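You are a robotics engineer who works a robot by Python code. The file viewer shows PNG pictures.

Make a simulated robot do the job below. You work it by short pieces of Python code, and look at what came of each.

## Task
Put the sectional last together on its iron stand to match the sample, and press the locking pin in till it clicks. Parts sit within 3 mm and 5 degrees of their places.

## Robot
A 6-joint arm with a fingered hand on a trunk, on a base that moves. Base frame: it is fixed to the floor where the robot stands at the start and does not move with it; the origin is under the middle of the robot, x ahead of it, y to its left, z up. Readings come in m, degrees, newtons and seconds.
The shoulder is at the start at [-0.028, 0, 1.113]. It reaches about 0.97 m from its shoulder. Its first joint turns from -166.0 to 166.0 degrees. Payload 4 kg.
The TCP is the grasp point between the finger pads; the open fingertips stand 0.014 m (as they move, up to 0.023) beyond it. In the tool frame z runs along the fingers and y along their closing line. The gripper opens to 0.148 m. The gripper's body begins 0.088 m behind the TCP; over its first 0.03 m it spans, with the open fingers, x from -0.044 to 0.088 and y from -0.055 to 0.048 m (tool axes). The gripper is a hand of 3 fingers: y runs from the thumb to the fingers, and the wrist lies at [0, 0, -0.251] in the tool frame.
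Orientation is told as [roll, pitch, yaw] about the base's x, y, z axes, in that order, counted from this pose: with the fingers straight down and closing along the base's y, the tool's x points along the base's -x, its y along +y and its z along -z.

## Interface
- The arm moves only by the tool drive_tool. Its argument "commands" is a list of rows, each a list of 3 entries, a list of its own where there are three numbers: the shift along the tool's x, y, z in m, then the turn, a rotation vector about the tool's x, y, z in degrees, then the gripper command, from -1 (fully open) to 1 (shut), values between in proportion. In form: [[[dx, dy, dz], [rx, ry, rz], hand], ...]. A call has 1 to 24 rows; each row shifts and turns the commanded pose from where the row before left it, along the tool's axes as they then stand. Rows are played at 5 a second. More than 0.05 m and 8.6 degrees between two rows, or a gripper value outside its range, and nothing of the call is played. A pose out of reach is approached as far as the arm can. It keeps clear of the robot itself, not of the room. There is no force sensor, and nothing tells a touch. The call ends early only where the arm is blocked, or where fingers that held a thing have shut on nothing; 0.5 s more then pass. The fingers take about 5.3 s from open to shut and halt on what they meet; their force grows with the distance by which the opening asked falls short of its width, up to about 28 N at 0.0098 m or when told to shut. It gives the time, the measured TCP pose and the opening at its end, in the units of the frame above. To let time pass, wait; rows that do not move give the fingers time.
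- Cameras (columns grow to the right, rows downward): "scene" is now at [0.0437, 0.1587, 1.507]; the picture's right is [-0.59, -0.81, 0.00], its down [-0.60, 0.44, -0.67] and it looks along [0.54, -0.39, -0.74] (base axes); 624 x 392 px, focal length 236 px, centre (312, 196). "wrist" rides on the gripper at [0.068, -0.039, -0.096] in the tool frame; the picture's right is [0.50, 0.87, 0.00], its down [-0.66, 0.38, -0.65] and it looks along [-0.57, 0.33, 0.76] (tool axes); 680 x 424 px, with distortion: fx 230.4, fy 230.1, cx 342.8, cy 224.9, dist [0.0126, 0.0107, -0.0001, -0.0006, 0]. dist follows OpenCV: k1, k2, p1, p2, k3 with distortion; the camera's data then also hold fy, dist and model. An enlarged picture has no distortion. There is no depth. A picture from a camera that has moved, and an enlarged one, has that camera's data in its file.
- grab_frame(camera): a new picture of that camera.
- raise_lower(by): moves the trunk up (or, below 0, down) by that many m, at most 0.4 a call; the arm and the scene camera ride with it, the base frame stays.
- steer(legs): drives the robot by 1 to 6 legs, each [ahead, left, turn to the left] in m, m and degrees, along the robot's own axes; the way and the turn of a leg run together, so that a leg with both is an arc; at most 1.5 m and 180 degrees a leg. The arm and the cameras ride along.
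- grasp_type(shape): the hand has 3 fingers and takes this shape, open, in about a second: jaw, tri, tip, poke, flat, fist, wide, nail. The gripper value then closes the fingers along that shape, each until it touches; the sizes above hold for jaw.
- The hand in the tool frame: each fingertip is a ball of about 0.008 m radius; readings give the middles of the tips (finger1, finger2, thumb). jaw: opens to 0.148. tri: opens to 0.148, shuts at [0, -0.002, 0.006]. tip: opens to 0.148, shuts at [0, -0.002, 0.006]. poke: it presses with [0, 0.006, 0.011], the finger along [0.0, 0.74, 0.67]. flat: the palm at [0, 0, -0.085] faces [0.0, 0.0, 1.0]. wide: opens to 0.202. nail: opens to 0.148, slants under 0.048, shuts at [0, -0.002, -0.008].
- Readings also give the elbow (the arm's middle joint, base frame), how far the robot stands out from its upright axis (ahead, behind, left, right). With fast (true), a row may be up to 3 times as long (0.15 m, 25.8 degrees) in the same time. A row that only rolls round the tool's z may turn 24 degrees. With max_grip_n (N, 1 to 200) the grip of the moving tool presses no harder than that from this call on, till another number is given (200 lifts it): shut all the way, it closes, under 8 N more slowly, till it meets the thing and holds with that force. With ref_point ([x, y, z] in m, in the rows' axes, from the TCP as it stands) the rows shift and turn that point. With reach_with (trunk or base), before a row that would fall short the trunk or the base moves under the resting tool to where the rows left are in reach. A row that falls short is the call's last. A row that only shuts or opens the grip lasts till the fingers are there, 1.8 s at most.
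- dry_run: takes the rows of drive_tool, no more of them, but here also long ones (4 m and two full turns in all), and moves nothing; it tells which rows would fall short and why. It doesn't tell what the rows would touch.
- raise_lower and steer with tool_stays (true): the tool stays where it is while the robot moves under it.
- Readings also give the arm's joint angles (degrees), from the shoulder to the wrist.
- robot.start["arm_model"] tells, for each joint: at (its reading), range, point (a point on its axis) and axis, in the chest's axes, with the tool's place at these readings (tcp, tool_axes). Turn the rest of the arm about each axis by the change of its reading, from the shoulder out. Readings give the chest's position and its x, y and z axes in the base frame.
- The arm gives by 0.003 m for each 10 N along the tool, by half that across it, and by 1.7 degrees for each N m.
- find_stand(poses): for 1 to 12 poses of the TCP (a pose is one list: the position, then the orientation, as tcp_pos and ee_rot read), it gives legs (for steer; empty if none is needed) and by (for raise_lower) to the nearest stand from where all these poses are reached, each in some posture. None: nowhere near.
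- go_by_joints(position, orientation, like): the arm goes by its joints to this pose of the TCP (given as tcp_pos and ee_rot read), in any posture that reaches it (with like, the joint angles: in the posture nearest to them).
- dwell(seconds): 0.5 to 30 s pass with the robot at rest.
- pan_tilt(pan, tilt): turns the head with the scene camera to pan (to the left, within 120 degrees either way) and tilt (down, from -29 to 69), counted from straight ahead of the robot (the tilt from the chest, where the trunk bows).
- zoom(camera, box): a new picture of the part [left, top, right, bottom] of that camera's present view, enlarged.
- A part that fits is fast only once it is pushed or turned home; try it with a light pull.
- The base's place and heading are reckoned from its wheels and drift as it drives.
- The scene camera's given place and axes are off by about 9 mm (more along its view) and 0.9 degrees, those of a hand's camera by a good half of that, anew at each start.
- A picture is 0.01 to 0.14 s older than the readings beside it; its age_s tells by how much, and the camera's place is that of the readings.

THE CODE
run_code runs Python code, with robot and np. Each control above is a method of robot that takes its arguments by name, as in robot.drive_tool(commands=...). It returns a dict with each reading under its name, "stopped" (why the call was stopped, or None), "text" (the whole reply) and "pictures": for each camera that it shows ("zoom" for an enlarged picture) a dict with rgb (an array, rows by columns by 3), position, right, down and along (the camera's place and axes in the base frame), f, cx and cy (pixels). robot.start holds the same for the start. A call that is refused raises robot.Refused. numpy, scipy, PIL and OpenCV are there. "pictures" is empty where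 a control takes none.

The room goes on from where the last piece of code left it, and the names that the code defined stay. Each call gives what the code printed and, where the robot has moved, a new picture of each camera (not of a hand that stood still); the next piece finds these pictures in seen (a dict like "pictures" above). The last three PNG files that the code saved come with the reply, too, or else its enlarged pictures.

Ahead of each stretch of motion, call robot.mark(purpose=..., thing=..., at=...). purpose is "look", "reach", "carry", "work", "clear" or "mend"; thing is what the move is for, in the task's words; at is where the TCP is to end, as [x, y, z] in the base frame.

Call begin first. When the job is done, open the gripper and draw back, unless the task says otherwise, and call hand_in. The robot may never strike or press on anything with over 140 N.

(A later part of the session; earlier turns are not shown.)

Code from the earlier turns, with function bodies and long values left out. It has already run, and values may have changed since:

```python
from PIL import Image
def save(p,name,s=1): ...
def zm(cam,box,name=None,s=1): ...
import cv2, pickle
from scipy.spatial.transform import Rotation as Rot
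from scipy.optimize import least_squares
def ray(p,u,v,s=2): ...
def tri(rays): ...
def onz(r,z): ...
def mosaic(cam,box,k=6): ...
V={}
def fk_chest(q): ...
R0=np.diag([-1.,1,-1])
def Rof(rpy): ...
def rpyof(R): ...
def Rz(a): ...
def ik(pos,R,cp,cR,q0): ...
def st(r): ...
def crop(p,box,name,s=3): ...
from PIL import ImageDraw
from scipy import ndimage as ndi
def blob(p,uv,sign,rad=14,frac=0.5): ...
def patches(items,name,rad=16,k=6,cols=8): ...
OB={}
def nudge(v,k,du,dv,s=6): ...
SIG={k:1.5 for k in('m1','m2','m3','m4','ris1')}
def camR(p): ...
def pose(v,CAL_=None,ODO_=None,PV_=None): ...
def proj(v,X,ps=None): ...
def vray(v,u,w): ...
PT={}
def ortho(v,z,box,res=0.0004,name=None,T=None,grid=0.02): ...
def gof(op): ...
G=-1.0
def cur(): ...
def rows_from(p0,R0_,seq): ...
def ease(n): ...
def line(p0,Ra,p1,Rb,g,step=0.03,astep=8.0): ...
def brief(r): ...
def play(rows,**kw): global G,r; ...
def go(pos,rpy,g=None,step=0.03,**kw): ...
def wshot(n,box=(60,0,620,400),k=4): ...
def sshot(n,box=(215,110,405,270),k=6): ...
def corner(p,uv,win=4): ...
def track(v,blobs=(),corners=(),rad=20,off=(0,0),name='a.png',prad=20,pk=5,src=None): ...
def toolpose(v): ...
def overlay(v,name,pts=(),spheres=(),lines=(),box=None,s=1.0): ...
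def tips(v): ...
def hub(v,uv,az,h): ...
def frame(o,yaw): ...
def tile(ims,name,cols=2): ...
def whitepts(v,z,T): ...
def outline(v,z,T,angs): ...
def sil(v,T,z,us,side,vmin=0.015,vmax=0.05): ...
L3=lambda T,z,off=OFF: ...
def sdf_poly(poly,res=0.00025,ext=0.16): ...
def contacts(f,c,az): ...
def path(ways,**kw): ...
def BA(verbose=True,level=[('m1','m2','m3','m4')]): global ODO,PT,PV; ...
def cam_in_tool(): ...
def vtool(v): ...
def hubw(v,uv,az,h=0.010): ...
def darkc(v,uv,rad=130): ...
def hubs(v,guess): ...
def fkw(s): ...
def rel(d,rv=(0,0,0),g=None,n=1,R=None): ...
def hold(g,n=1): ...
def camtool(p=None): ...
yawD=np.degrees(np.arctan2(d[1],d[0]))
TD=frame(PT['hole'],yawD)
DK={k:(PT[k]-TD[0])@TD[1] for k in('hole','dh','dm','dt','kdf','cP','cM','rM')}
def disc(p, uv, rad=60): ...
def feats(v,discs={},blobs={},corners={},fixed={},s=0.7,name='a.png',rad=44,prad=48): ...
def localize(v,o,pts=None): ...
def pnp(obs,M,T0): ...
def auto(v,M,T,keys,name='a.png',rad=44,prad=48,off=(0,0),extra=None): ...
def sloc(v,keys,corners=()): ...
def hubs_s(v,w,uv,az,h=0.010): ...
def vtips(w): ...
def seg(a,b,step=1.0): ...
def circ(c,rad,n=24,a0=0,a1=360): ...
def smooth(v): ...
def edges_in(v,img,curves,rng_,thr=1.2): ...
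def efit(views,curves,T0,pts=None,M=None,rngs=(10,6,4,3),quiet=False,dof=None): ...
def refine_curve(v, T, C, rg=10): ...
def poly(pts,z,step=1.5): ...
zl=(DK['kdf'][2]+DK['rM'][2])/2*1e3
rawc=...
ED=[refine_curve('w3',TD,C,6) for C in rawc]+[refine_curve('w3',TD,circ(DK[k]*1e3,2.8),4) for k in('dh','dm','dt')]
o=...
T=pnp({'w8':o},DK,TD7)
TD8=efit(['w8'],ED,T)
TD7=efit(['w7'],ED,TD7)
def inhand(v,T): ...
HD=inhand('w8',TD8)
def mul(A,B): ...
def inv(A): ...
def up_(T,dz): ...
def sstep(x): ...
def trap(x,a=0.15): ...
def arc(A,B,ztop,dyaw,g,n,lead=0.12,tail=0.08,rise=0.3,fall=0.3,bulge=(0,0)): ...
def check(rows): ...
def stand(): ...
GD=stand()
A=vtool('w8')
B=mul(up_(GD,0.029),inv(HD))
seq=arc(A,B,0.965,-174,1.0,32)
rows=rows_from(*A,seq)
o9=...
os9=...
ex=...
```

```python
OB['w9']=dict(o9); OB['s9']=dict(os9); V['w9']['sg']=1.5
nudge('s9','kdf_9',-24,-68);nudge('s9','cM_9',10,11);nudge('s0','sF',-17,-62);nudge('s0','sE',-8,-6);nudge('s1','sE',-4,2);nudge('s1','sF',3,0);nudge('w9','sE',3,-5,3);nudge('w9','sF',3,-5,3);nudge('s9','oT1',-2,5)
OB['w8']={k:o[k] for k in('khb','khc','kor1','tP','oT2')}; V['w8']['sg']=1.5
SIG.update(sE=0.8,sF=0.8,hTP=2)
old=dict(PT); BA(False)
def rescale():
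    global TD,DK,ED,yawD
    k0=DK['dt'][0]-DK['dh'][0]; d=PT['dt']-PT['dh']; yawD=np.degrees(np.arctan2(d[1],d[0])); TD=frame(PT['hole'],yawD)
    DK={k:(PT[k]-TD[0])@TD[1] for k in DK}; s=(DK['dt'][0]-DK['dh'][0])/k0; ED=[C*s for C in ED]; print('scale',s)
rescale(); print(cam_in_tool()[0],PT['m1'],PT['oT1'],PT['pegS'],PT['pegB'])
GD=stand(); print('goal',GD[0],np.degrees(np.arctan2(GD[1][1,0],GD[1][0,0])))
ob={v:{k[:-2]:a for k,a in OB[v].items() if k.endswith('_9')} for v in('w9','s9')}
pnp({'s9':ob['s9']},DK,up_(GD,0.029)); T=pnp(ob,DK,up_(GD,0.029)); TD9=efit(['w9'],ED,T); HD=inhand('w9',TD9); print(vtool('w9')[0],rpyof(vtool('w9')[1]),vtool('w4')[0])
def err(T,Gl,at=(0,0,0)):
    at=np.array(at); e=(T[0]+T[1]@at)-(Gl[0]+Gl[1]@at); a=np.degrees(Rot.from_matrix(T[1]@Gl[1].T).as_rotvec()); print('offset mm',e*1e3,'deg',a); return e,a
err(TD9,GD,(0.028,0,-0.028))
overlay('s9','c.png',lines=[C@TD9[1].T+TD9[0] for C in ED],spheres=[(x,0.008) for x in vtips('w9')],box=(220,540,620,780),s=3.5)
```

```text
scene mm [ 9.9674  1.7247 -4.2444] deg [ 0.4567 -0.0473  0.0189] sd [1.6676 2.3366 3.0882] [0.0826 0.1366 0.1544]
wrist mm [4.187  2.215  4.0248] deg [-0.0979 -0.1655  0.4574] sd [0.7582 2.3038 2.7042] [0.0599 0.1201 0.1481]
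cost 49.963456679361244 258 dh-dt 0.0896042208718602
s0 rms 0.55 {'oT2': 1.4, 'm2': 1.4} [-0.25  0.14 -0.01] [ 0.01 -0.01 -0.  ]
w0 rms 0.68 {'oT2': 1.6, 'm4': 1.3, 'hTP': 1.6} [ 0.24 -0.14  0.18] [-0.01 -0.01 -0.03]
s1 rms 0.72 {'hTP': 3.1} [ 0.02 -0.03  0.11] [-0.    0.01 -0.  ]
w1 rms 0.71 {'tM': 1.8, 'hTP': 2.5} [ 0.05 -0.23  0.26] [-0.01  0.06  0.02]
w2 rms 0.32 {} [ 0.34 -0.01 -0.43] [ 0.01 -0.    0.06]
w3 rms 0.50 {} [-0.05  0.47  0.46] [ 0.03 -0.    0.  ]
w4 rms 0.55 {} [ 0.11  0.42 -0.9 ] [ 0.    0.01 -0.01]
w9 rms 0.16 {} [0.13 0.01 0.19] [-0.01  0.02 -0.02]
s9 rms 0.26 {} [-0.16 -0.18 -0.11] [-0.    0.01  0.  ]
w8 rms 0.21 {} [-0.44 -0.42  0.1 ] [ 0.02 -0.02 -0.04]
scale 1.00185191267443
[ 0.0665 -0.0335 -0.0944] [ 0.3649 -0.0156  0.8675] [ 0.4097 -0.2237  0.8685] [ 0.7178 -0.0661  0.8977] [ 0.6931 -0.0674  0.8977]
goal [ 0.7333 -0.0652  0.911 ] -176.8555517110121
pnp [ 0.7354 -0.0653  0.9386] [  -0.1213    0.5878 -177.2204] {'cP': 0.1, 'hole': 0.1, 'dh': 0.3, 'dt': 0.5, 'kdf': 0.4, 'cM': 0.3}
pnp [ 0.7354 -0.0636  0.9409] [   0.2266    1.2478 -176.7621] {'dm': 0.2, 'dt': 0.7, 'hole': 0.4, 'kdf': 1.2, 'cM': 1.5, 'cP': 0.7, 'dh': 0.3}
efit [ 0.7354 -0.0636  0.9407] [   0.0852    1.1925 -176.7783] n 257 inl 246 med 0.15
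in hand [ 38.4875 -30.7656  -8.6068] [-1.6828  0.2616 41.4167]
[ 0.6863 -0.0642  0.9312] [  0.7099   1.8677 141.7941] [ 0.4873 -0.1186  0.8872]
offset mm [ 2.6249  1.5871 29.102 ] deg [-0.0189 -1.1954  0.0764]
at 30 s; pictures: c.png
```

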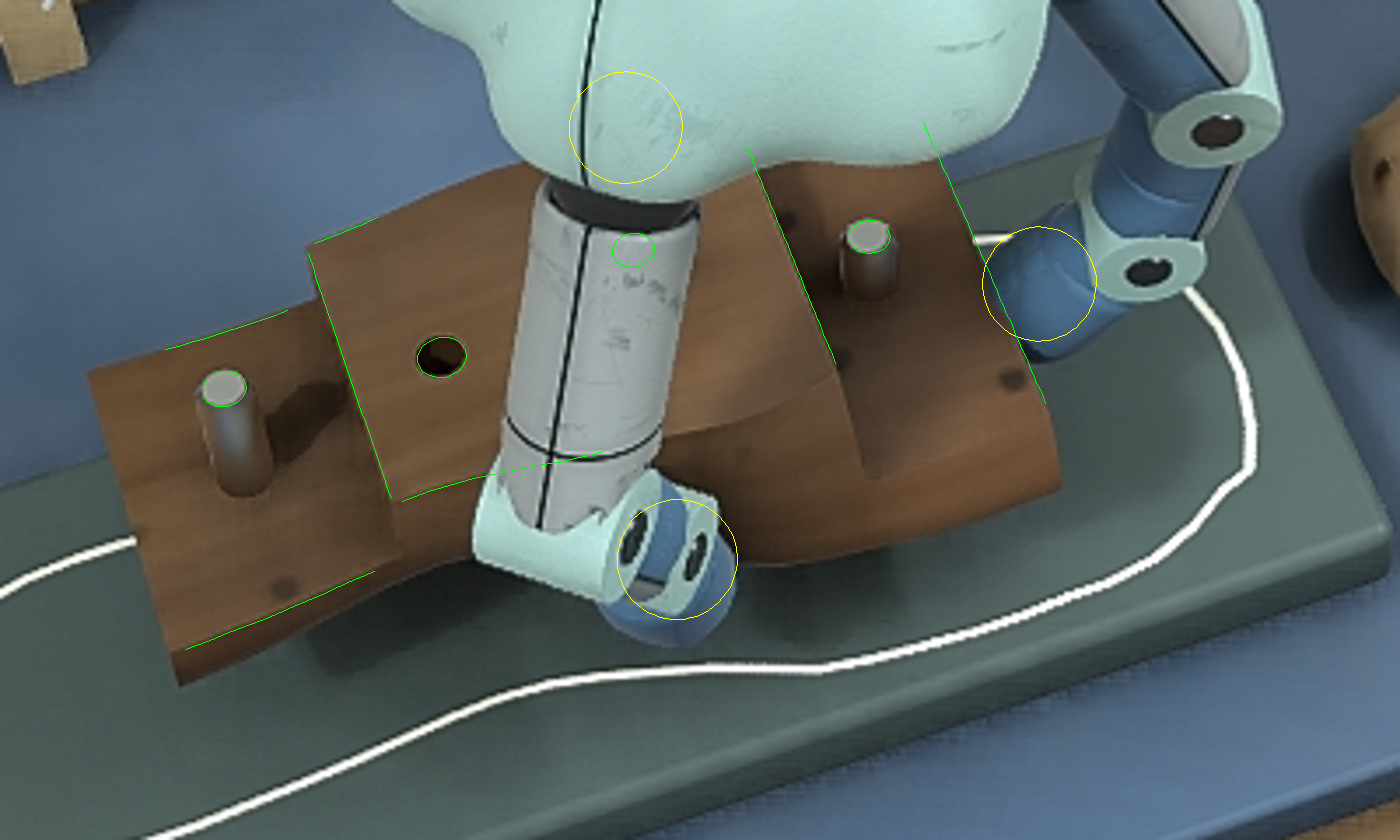

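```python
def move_part(v,T,Tgoal,n,g=None,settle=1,**kw):
    A=vtool(v); B=mul(Tgoal,mul(inv(T),A)); rv=Rot.from_matrix(B[1]@A[1].T).as_rotvec(); g=G if g is None else g
    seq=[(A[0]+(B[0]-A[0])*u,Rot.from_rotvec(rv*u).as_matrix()@A[1],g) for u in np.arange(1,n+1)/n]
    return play(rows_from(*A,seq)+hold(g,settle),**kw)
def flow(v,ref,keys,half=16,search=40,pts=None,name=None):
    # carry picture points of fixed marks from a near view by template matching
    pts=pts or PT; o={}; A=V[ref]['rgb']; Bm=V[v]['rgb']; t0,_=pose(ref)
    for k in keys:
        X=pts[k]; n=(X-t0)/np.linalg.norm(X-t0); a=np.cross(n,[0,0,1.]); a/=np.linalg.norm(a); b=np.cross(n,a)
        Q=np.array([X,X+a*1e-3,X+b*1e-3]); p0=proj(ref,Q); p1=proj(v,Q); c=np.floor(p1[0]).astype(int)
        if not(half+search<c[0]<Bm.shape[1]-half-search and half+search<c[1]<Bm.shape[0]-half-search): continue
        M=cv2.getAffineTransform((p0-.5).astype(np.float32),(p1-p1[0]+half).astype(np.float32))
        tp=cv2.warpAffine(A,M,(2*half+1,2*half+1),flags=cv2.INTER_CUBIC)
        w=Bm[c[1]-half-search:c[1]+half+search+1,c[0]-half-search:c[0]+half+search+1]
        m=cv2.matchTemplate(w,tp,cv2.TM_CCOEFF_NORMED); j,i=np.unravel_index(m.argmax(),m.shape)
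        if m.max()<0.8 or i in(0,2*search) or j in(0,2*search): print('lost',k,round(float(m.max()),2)); continue
        di=.5*(m[j,i-1]-m[j,i+1])/(m[j,i-1]-2*m[j,i]+m[j,i+1]); dj=.5*(m[j-1,i]-m[j+1,i])/(m[j-1,i]-2*m[j,i]+m[j+1,i])
        o[k]=(c[0]-search+i+di+.5,c[1]-search+j+dj+.5)
    return o
def sfix(v,keys=('kt','tP','khb','khc','orhole','kor1','oT2','m1','m2','m3','m4','sE','sF')):
    localize(v,flow(v,'s1',keys,half=12,search=6))
move_part('w9',TD9,up_(GD,0.017),4)
wshot('w10'); sshot('s10'); sfix('s10')
localize('w10',flow('w10','w9',['kt','sE','sF'],search=20))
T=mul(vtool('w10'),HD); TD10=efit(['w10'],ED,T); HD=inhand('w10',TD10); err(TD10,GD,(0.028,0,-0.028))
T2=efit(['s10'],ED,TD10,dof=[1,1,0,0,0,1],rngs=(6,4)); err(T2,GD,(0.028,0,-0.028))
overlay('s10','c.png',lines=[C@TD10[1].T+TD10[0] for C in ED],box=(220,540,620,780),s=3.5)
```

```text
t 31.4 tcp [0.6857, -0.067, 0.9183] [1.5, 0.9, 141.7] open 0.064 stopped None 
 tips [[0.0357, 0.021, 0.0054], [-0.0291, 0.0177, 0.0064], [0.0, -0.0416, 0.0046]] radii [41.4 34.1 41.6] 
 q [-12.3, 21.5, 0.0, 112.7, -4.1, 36.1, 56.1] chest [0.5704, 0.4173, 1.1176] {"joints allow a turn about the tool's z of": [110.0, -220.0]}
lost m1 0.12
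lost sE 0.07
lost sF 0.69
s10 loc [ 0.0129 -0.0083  0.0624] [-0.0066  0.0049  0.0073] {'kt': 0.2, 'tP': 0.1, 'khb': 0.0, 'khc': 0.0, 'orhole': 0.2, 'kor1': 0.0, 'oT2': 0.3, 'm2': 0.1, 'm3': 0.1, 'm4': 0.3}
w10 loc [-0.5185  0.0233  0.8494] [-0.0121  0.0506 -0.0114] {'kt': 0.2, 'sF': 0.1}
  tool [ 0.6839 -0.0662  0.9194] [  1.5333   0.9674 141.787 ]
efit [ 0.7332 -0.0656  0.9278] [   0.0683   -0.028  -176.7841] n 256 inl 245 med 0.15
in hand [ 38.5043 -30.757   -8.6121] [-1.7213  0.2615 41.4382]
offset mm [-0.1795 -0.4646 16.8367] deg [-0.0698  0.0242  0.0715]
efit [ 0.7335 -0.0658  0.9278] [   0.0683   -0.028  -176.7495] n 259 inl 236 med 0.25
offset mm [ 0.1542 -0.667  16.8367] deg [-0.0698  0.0241  0.1061]
at 31 s; pictures: scene, wrist, c.png
```

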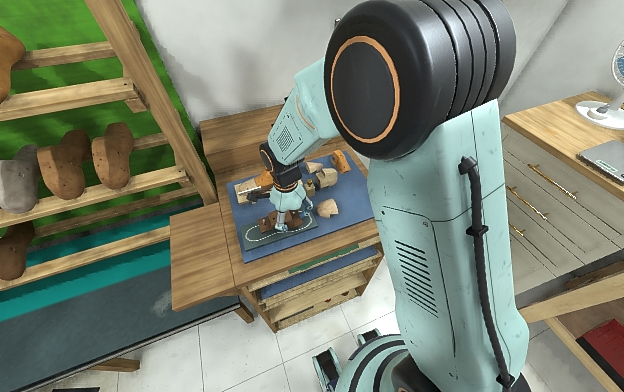

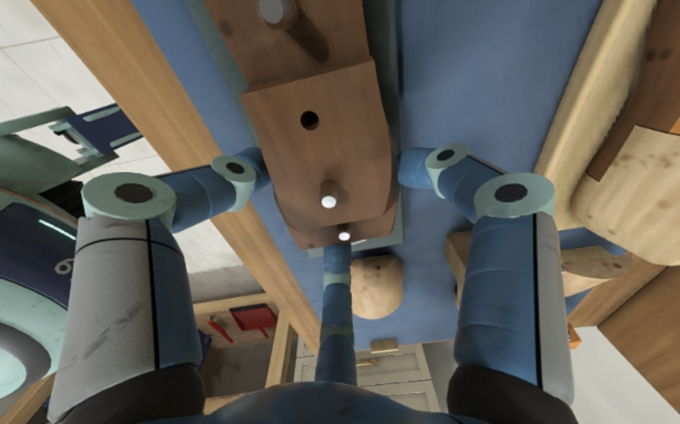

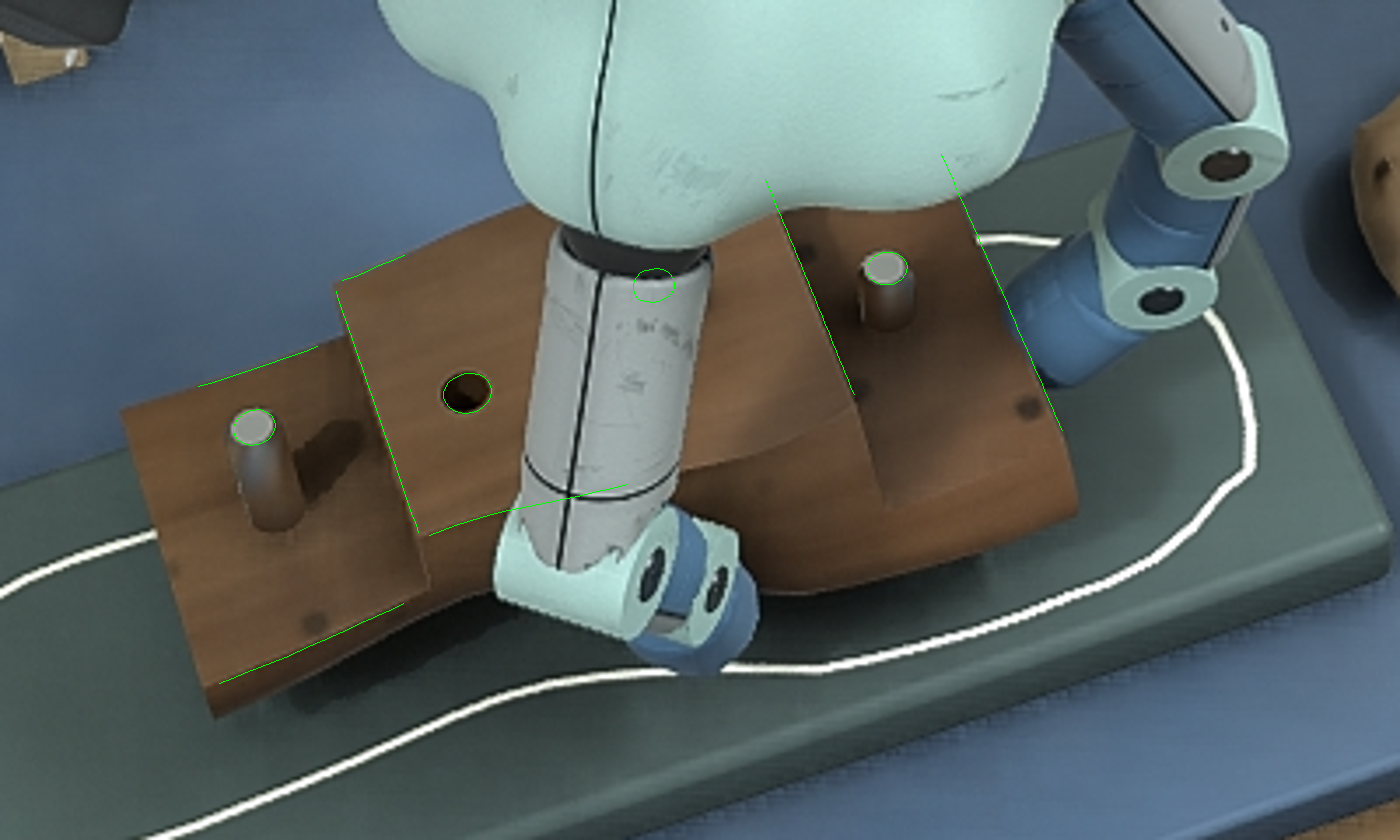

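```python
play(rel([0,0.0005,-0.002])+rel([0,0,-0.006],n=3)+hold(G))
def meas(n,ref,keys,curves,H,Gl,at=(0,0,0),scene=True,sc=None):
    w,s='w%d'%n,'s%d'%n; wshot(w)
    localize(w,flow(w,ref,keys,search=20)); T=efit([w],curves,mul(vtool(w),H)); H2=inhand(w,T); err(T,Gl,at)
    if scene:
        sshot(s); sfix(s); T2=efit([s],sc or curves,T,dof=[1,1,0,0,0,1],rngs=(6,4)); err(T2,Gl,at)
    return T,H2
TD11,HD=meas(11,'w9',['kt','sE','sF'],ED,HD,GD,(0.028,0,-0.028))
```

```text
t 32.5 tcp [0.6837, -0.0649, 0.9114] [1.5, 0.8, 141.7] open 0.0644 stopped None 
 tips [[0.0357, 0.021, 0.0054], [-0.0291, 0.0177, 0.0064], [0.0, -0.0416, 0.0046]] radii [41.4 34.1 41.6] 
 q [-12.2, 22.3, 0.0, 112.9, -4.1, 35.1, 56.1] chest [0.5705, 0.4171, 1.1176] {"joints allow a turn about the tool's z of": [110.0, -230.0]}
w11 loc [0.2538 0.5691 0.5346] [ 0.017   0.0168 -0.0103] {'kt': 0.4, 'sF': 0.2}
  tool [ 0.6835 -0.0662  0.9121] [  1.4422   0.8605 141.6894]
efit [ 0.7329 -0.0656  0.9206] [  -0.166     0.0059 -176.7206] n 256 inl 246 med 0.15
in hand [ 38.4629 -30.9311  -8.71  ] [-1.8158  0.3198 41.5961]
offset mm [-0.4475 -0.3112  9.6384] deg [0.1661 0.0034 0.135 ]
lost m1 0.17
lost sE -0.02
lost sF 0.7
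s11 loc [-0.0978  0.0328  0.0357] [-0.0045  0.0118  0.0059] {'kt': 0.2, 'tP': 0.2, 'khb': 0.1, 'khc': 0.1, 'orhole': 0.2, 'kor1': 0.2, 'oT2': 0.8, 'm2': 0.2, 'm3': 0.2, 'm4': 0.2}
efit [ 0.7331 -0.0654  0.9206] [  -0.166     0.0059 -176.5725] n 261 inl 234 med 0.26
offset mm [-0.222  -0.1986  9.6384] deg [0.1661 0.0036 0.2831]
at 33 s; pictures: scene, wrist, 360_zoom.png, 361_zoom.png, 362_zoom.png
```

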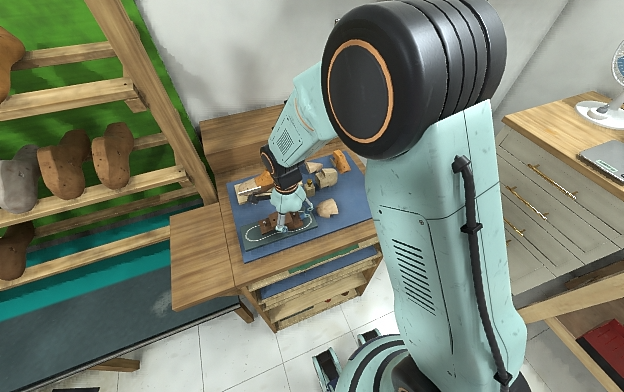

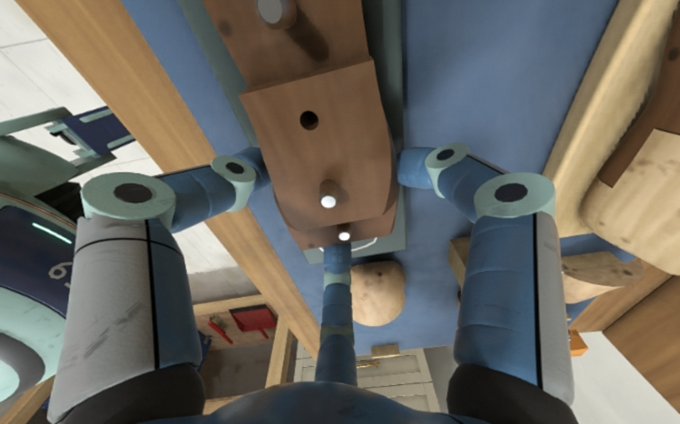

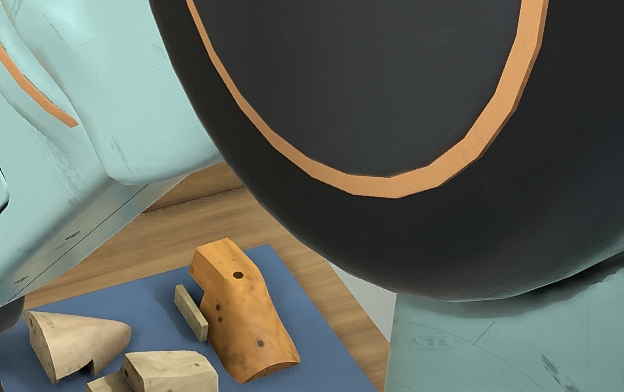

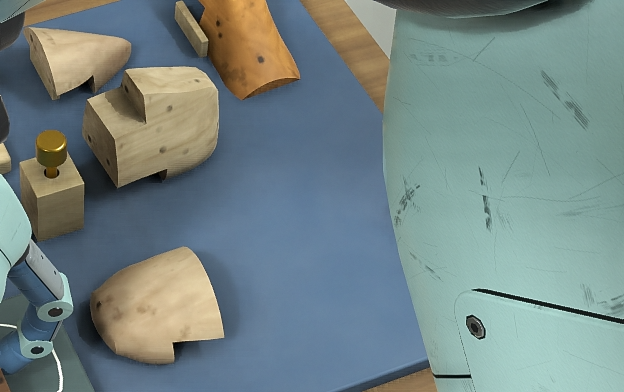

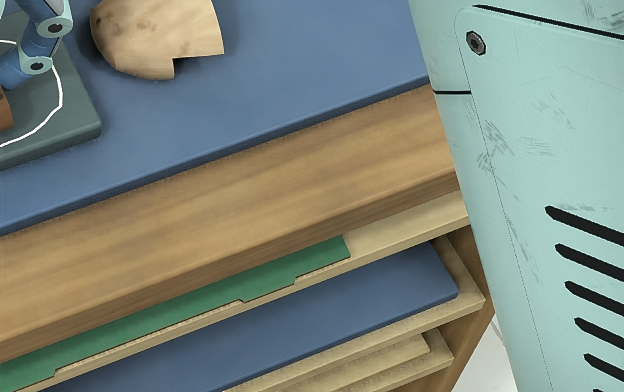

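```python
play(rel([0.0002,0.0001,-0.0103],n=4)+hold(G))
TD12,HD=meas(12,'w11',['kt','sE','sF'],ED,HD,GD,(0.028,0,-0.028))
overlay('s12','c.png',lines=[C@GD[1].T+GD[0] for C in ED],box=(220,540,620,780),s=3.5)
```

```text
t 33.8 tcp [0.684, -0.0655, 0.9016] [1.5, 0.8, 141.7] open 0.0636 stopped None 
 tips [[0.0357, 0.021, 0.0054], [-0.0291, 0.0177, 0.0064], [0.0002, -0.0411, 0.0052]] radii [41.4 34.1 41.1] 
 q [-12.3, 23.5, 0.0, 113.1, -4.4, 33.8, 56.4] chest [0.5703, 0.4173, 1.1176] {"joints allow a turn about the tool's z of": [110.0, -230.0]}
w12 loc [ 0.454   0.6973 -0.8403] [ 0.0235 -0.0527 -0.03  ] {'kt': 0.4}
  tool [ 0.6832 -0.0661  0.9023] [  1.428    0.9966 141.7192]
efit [ 0.7321 -0.0655  0.9113] [  -0.0733    0.7239 -176.6216] n 257 inl 248 med 0.14
in hand [ 38.1978 -30.5389  -9.0598] [-1.8027  0.9284 41.6467]
offset mm [-0.8688 -0.3172 -0.0938] deg [ 0.1143 -0.7186  0.2344]
lost m1 0.13
lost m2 0.3
lost sE -0.06
lost sF -0.09
s12 loc [-0.0636  0.0301  0.0548] [-0.0066  0.0197  0.0099] {'kt': 0.2, 'tP': 0.2, 'khb': 0.2, 'khc': 0.2, 'orhole': 0.1, 'kor1': 0.1, 'oT2': 0.3, 'm3': 0.1, 'm4': 0.2}
efit [ 0.7328 -0.0653  0.9113] [  -0.0733    0.7239 -176.4348] n 263 inl 228 med 0.25
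offset mm [-0.1772 -0.1936 -0.0938] deg [ 0.1155 -0.7184  0.4213]
at 34 s; pictures: scene, wrist, c.png
```

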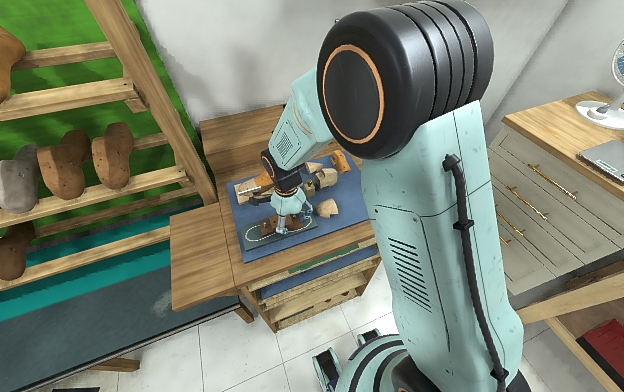

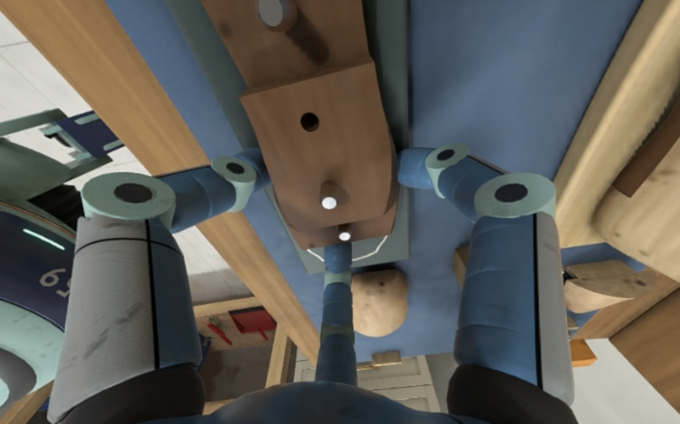

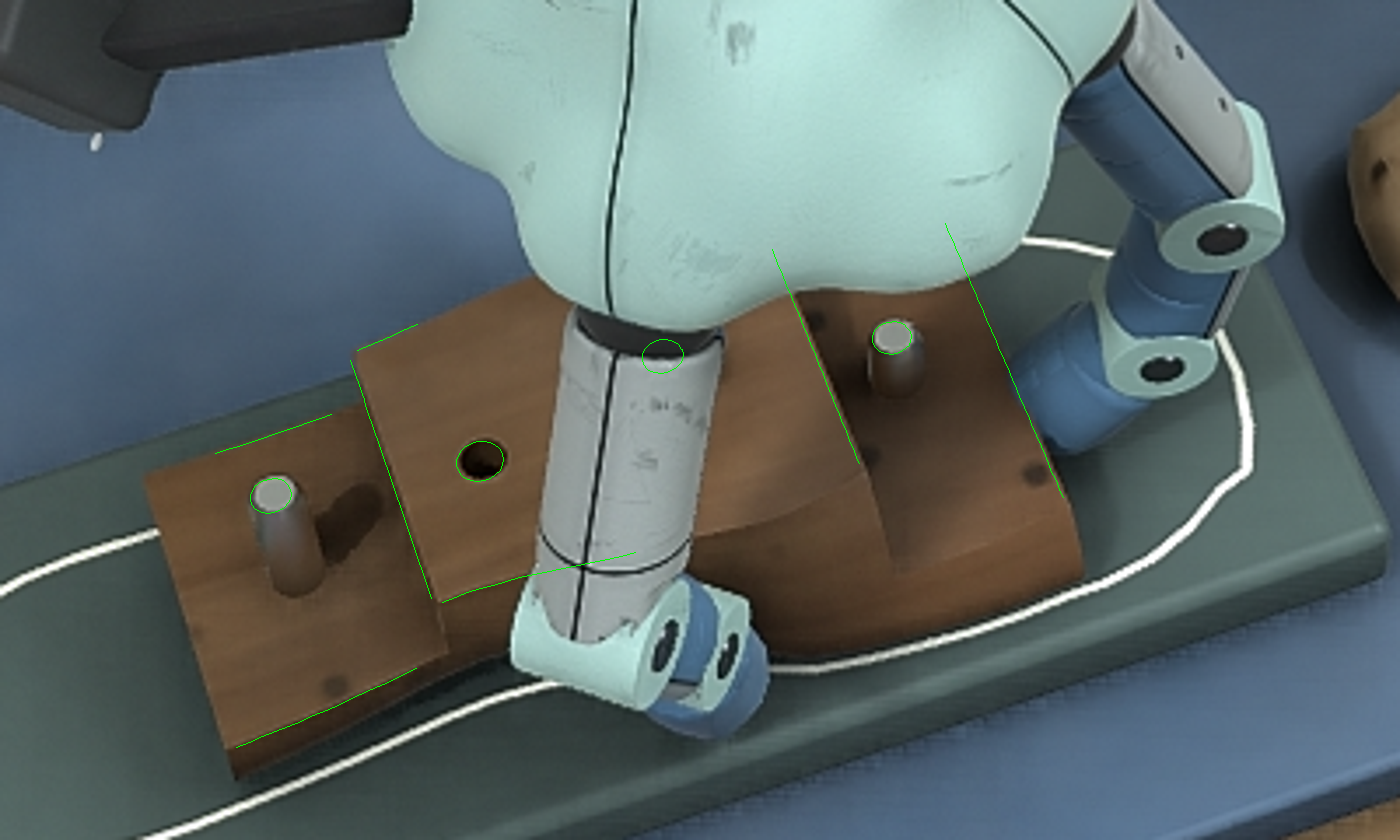

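```python
def around(v,X,rad,size=500,lines=(),pts=(),spheres=()):
    o,_=pose(v); n=(X-o)/np.linalg.norm(X-o); a=np.cross(n,[0,0,1.]); a/=np.linalg.norm(a); b=np.cross(n,a); D=np.linalg.norm(X-o)
    s=(np.arange(size)+.5-size/2)*2*rad/size; Pw=X+s[None,:,None]*a+s[:,None,None]*b
    uv=proj(v,Pw).astype(np.float32)-.5; im=Image.fromarray(cv2.remap(V[v]['rgb'],uv[...,0],uv[...,1],cv2.INTER_CUBIC)); d=ImageDraw.Draw(im)
    def f(P):
        P=np.asarray(P)-o; k=D/(P@n); return np.stack([(P@a)*k,(P@b)*k],-1)*size/(2*rad)+size/2
    for L in lines: d.line([tuple(q) for q in f(L)],fill='lime')
    for P in pts:
        u,w=f(P); d.line([u-4,w,u+4,w],fill='red'); d.line([u,w-4,u,w+4],fill='red')
    for P,rr in spheres:
        u,w=f(P); q=rr*D/((P-o)@n)*size/(2*rad); d.ellipse([u-q,w-q,u+q,w+q],outline='yellow')
    d.text((3,3),'%s az %.0f el %.0f'%(v,np.degrees(np.arctan2(-n[1],-n[0])),np.degrees(np.arcsin(-n[2]))),fill='yellow')
    im.back=lambda u,w:tuple(proj(v,X+(u-size/2)*2*rad/size*a+(w-size/2)*2*rad/size*b))
    return im
print(PT['tP'],PT['tM'],PT['kt'],PT['hTM'],PT['hTP'])
ct=(PT['tP']+PT['tM'])/2+[0.03,0,0]
vs=['s0','w0','s1','w1','w2','w3','w4','w9','w12']
IT={v:around(v,ct,0.05) for v in vs}; tile(list(IT.values()),'a.png',3)
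ch=np.array([0.52,-0.192,0.90])
vs=['s0','w0','s9','w1','w2','w3','w4','w8','w12']
IH={v:around(v,ch,0.0625) for v in vs}; tile(list(IH.values()),'b.png',3)
```

```text
[ 0.5343 -0.0496  0.8832] [ 0.5349 -0.1124  0.8833] [ 0.5909 -0.0891  0.8854] [ 0.5366 -0.2023  0.9374] [ 0.5326 -0.1814  0.9388]
at 34 s; pictures: a.png, b.png
```

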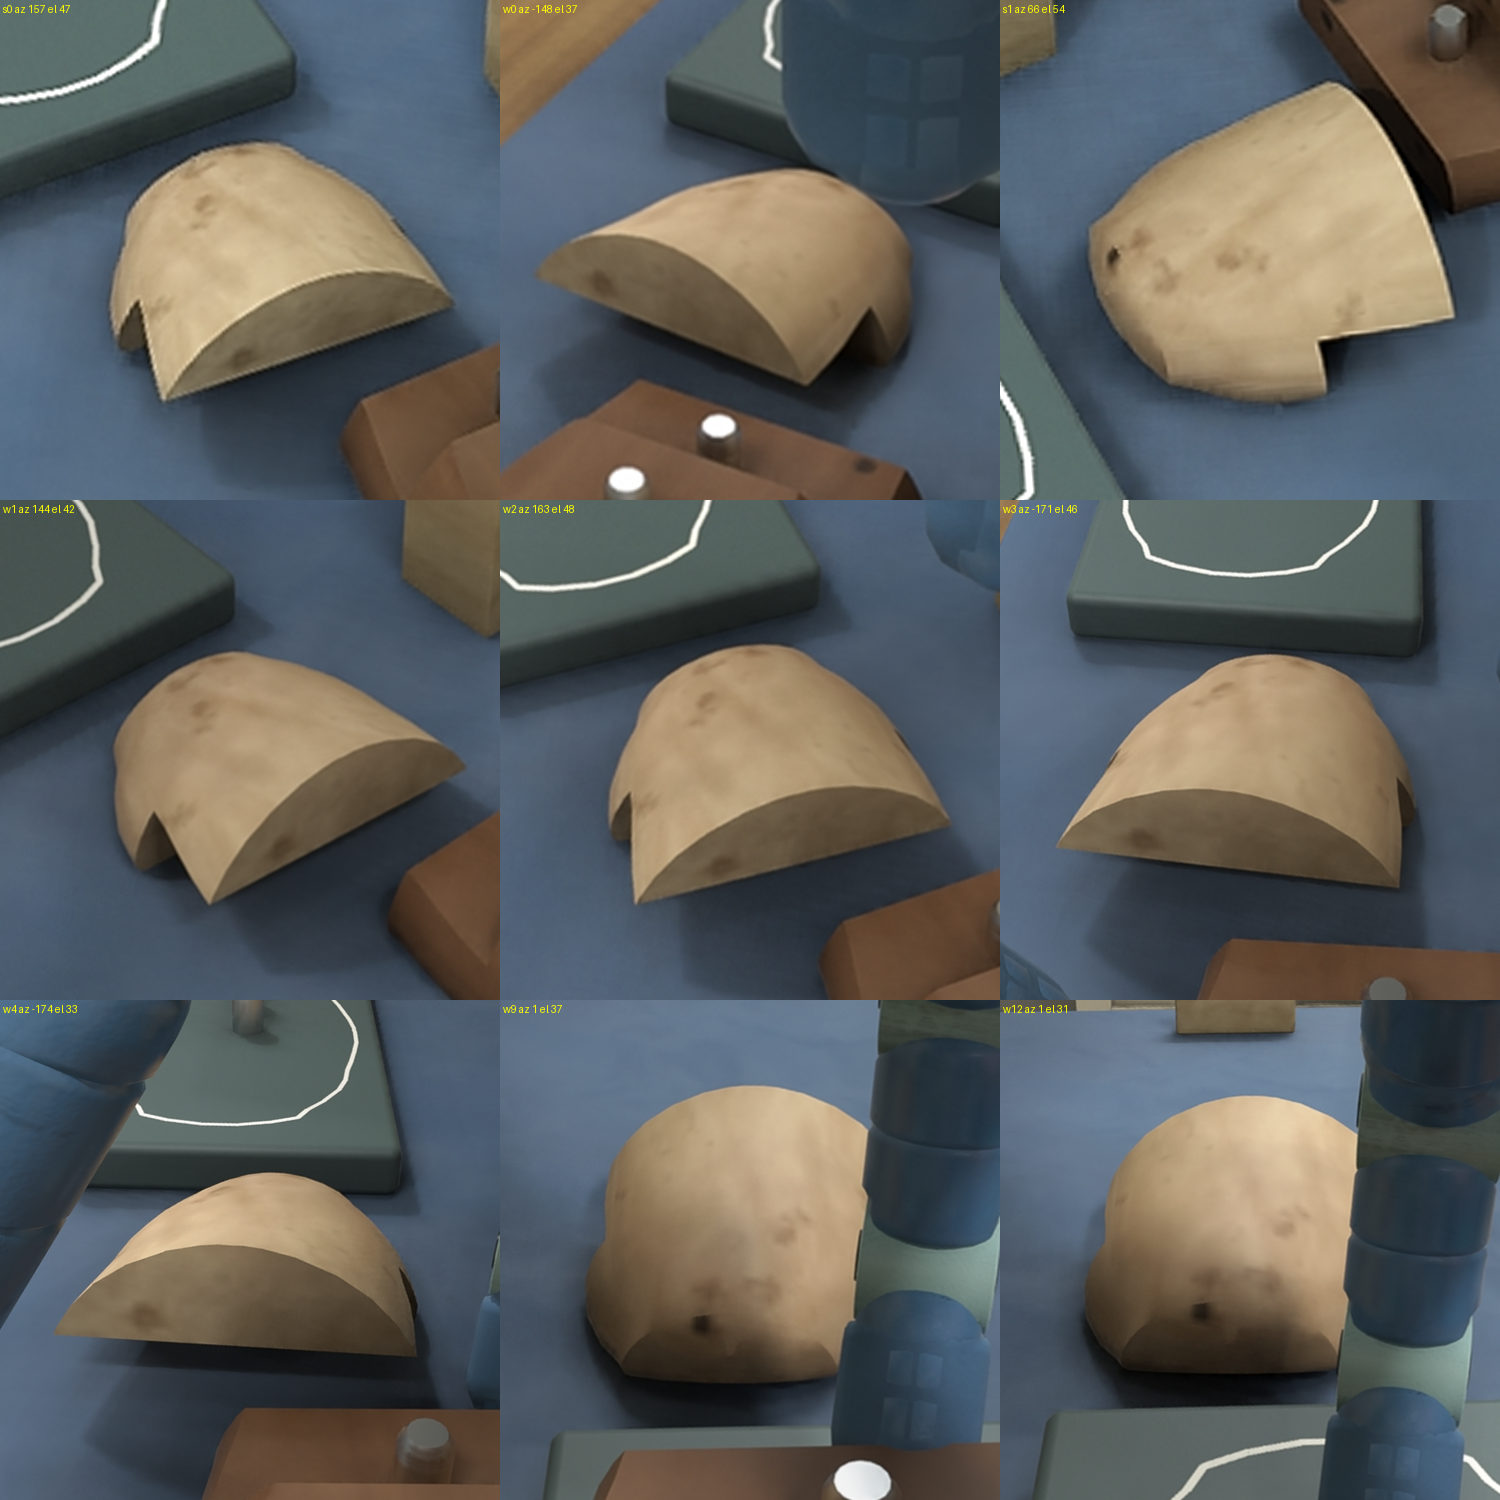

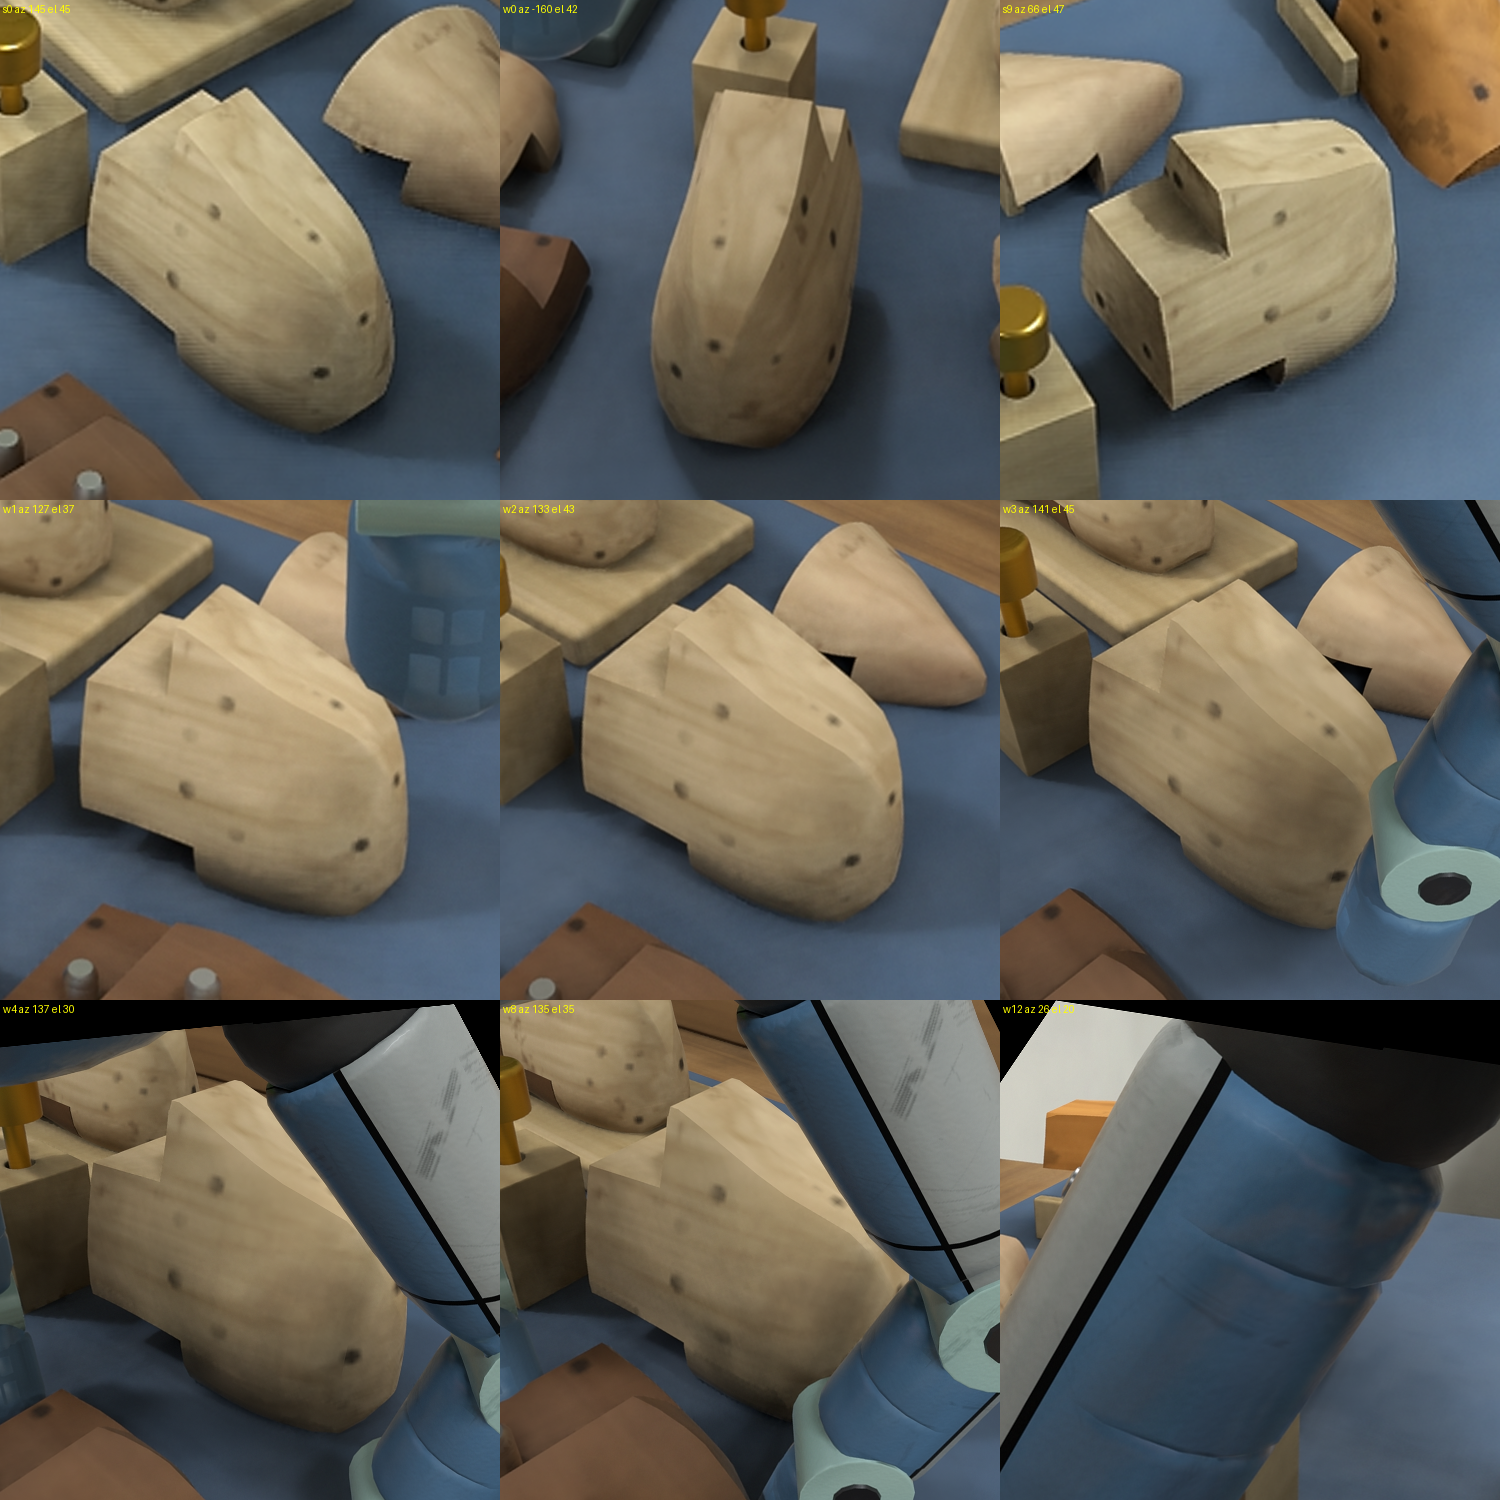

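```python
hp={'s0':dict(hA=(88,263),hB=(101,152),hC=(202,90),hE=(177,332),kht=(313,236),khk=(363,319)),
'w0':dict(hC=(345,108),kht=(219,242),khk=(213,345)),
's9':dict(hA=(173,409),hB=(160,290),hC=(88,210),hD=(229,256),hE=(286,357),kht=(339,150)),
'w1':dict(hA=(82,307),hB=(87,181),hC=(160,113),hD=(167,195),hE=(194,348),kht=(336,205),khk=(397,279)),
'w2':dict(hA=(86,290),hB=(89,172),hC=(174,104),hE=(188,344),kht=(333,220),khk=(392,298)),
'w3':dict(hA=(95,272),hB=(93,159),hC=(195,100),hE=(180,336),kht=(329,230))}
def tripts(hp,I):
    out={}
    for k in sorted({k for v in hp for k in hp[v]}):
        X,e=tri([vray(v,*I[v].back(*hp[v][k])) for v in hp if k in hp[v]]); out[k]=X; print(k,X,np.round(np.array(e)*1e3,2))
    return out
HP=tripts(hp,IH); d=HP['hB']-HP['hC']; yawH=np.degrees(np.arctan2(d[1],d[0]))-90
TH=frame(HP['hA']-Rz(yawH)@np.array([-0.0127,0.0244,-0.0132]),yawH); print(yawH,TH[0])
for k,X in {**HP,**{k:PT[k] for k in('kha','khb','khc','hTM','hTP')}}.items(): print(k,np.round((X-TH[0])@TH[1]*1e3,1))
def woodmask(v):
    a=cv2.GaussianBlur(V[v]['rgb'],(0,0),0.7).astype(np.float32); g=(a[...,0]-a[...,2])/(a.sum(-1)+30); g[a.sum(-1)<45]=0.1; return g
def hull(T,views,us,vs,zs):
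    U,Vv,Z=np.meshgrid(us,vs,zs,indexing='ij'); P=np.stack([U,Vv,Z],-1)*1e-3@T[1].T+T[0]; ok=np.ones(U.shape,bool)
    for v in views:
        uv=proj(v,P)-.5; ok&=ndi.map_coordinates(woodmask(v),[uv[...,1],uv[...,0]],order=1,cval=1)>0.01
    return ok
us=np.arange(-95,-10,.5);vs_=np.arange(-30,30,.5);zs=np.arange(-28,42,2.)
ok=hull(TH,['s0','w0','s9','w1','w2'],us,vs_,zs)
for iz in range(2,len(zs),3):
    m=ok[:,:,iz]; print('h',zs[iz]+28.3,'back',us[m.any(1)].min(),[(u,float(vs_[m[int((u+95)*2)]].min()),float(vs_[m[int((u+95)*2)]].max())) for u in(-70,-55,-40) if m[int((u+95)*2)].any()])
```

```text
hA [ 0.5527 -0.1645  0.8837] [0.26 0.14 0.3  0.12 0.06]
hB [ 0.5528 -0.1699  0.9202] [0.2  1.17 0.76 0.04 0.24]
hC [ 0.5581 -0.2038  0.9195] [0.19 0.55 0.22 0.04 0.17 0.53]
hD [ 0.5329 -0.1754  0.9203] [0.43 0.43]
hE [ 0.5202 -0.1695  0.8832] [0.38 0.16 0.2  0.07 0.23]
khk [ 0.4799 -0.1977  0.9063] [0.16 0.06 0.06 0.08]
kht [ 0.4954 -0.1935  0.9241] [0.12 0.05 0.07 0.19 0.06 0.08]
8.747288402489417 [ 0.569  -0.1867  0.8969]
hA [-12.7  24.4 -13.2]
hB [-13.4  19.   23.3]
hC [-13.4 -15.2  22.7]
hD [-34.   16.6  23.4]
hE [-45.6  24.4 -13.7]
khk [-89.7   2.7   9.4]
kht [-73.8   4.5  27.2]
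kha [-85.7  12.8  -5.6]
khb [-50.   14.7  25.3]
khc [-42.4  22.5   1.5]
hTM [-34.4 -10.5  40.5]
hTP [-35.2  10.8  41.9]
h 4.300000000000001 back -90.0 [(-70, -21.0, 22.0), (-55, -23.5, 23.0), (-40, -23.0, 18.0)]
h 10.3 back -92.5 [(-70, -23.0, 23.0), (-55, -24.0, 26.5), (-40, -23.0, 21.5)]
h 16.3 back -93.0 [(-70, -24.5, 22.5), (-55, -24.5, 25.5), (-40, -23.0, 25.5)]
h 22.3 back -92.5 [(-70, -23.0, 22.5), (-55, -25.0, 24.0), (-40, -23.5, 24.5)]
h 28.3 back -92.0 [(-70, -21.0, 21.5), (-55, -25.0, 22.5), (-40, -23.5, 23.0)]
h 34.3 back -91.5 [(-70, -19.5, 20.5), (-55, -25.0, 21.0), (-40, -24.0, 21.5)]
h 40.3 back -95.0 [(-70, -17.0, 19.0), (-55, -22.0, 19.5), (-40, -24.0, 20.0)]
h 46.3 back -95.0 [(-70, -14.5, 17.5), (-55, -19.0, 18.0), (-40, -22.0, 18.5)]
h 52.3 back -95.0 [(-70, -11.5, 16.0), (-55, -15.5, 16.5), (-40, -19.0, 18.0)]
h 58.3 back -95.0 [(-70, -7.0, 14.5), (-55, -12.5, 15.0), (-40, -16.0, 18.0)]
h 64.3 back -94.0 [(-70, 0.0, 13.0), (-55, -7.5, 14.0), (-40, -12.0, 18.0)]
at 34 s; pictures: none, as the robot has not moved
```

```python
robot.mark(purpose='clear',thing='dark middle piece of the last',at=[0.684,-0.066,0.95])
g=gof(0.080)
play(hold(g))
c=TH[0]+TH[1]@np.array([-0.0635,0,0])
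robot.mark(purpose='reach',thing='heel piece of the last',at=[float(c[0]),float(c[1]),0.901])
A=vtool('w12'); B=(np.r_[c[:2],0.962],Rof([0,0,158.75]))
seq=arc(A,B,0.99,17,g,16,lead=0.19,tail=0.1,rise=0.45,fall=0.3); rows=rows_from(*A,seq); check(rows); play(rows+hold(g))
wshot('w13'); sshot('s13'); sfix('s13'); TDs=efit(['s13'],ED,GD,dof=[1,1,0,0,0,1],rngs=(6,4)); err(TDs,GD,(0.028,0,-0.028))
save(V['w13'],'b.png',0.7); overlay('s13','c.png',lines=[C@GD[1].T+GD[0] for C in ED],box=(100,200,1100,900),s=1.5)
```

```text
t 34.9 tcp [0.6843, -0.0653, 0.9014] [1.5, 0.9, 141.7] open 0.0812 stopped None 
 tips [[0.0421, 0.0234, 0.0067], [-0.0423, 0.024, 0.0059], [-0.0002, -0.0486, 0.0068]] radii [48.2 48.6 48.6] 
 q [-12.3, 23.5, 0.0, 113.1, -4.2, 33.8, 56.3] chest [0.5705, 0.4172, 1.1176] {"joints allow a turn about the tool's z of": [110.0, -230.0]}
16 rows; max step 0.02623689364290477 max turn 1.7742231972169629
t 38.4 tcp [0.5098, -0.1966, 0.9616] [-0.2, -0.2, 158.6] open 0.0804 stopped None 
 tips [[0.0421, 0.0234, 0.0067], [-0.0423, 0.024, 0.0059], [-0.0001, -0.0476, 0.0056]] radii [48.2 48.6 47.6] 
 q [8.8, 33.5, 0.0, 81.2, 1.4, 57.4, 14.3] chest [0.5704, 0.4172, 1.1176] {"joints allow a turn about the tool's z of": [150.0, -180.0]}
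lost khb 0.33
lost orhole 0.75
lost m2 0.3
s13 loc [-0.0207  0.0464  0.0574] [0.0035 0.0203 0.0098] {'kt': 0.1, 'tP': 0.0, 'khc': 0.1, 'kor1': 0.1, 'oT2': 0.3, 'm1': 0.2, 'm3': 0.2, 'm4': 0.1, 'sE': 0.2, 'sF': 0.2}
efit [ 0.7331 -0.065   0.911 ] [   0.      0.   -176.85] n 276 inl 276 med 0.17
offset mm [-0.2557  0.1937  0.    ] deg [0.     0.     0.0056]
at 38 s; pictures: scene, wrist, b.png, c.png
```

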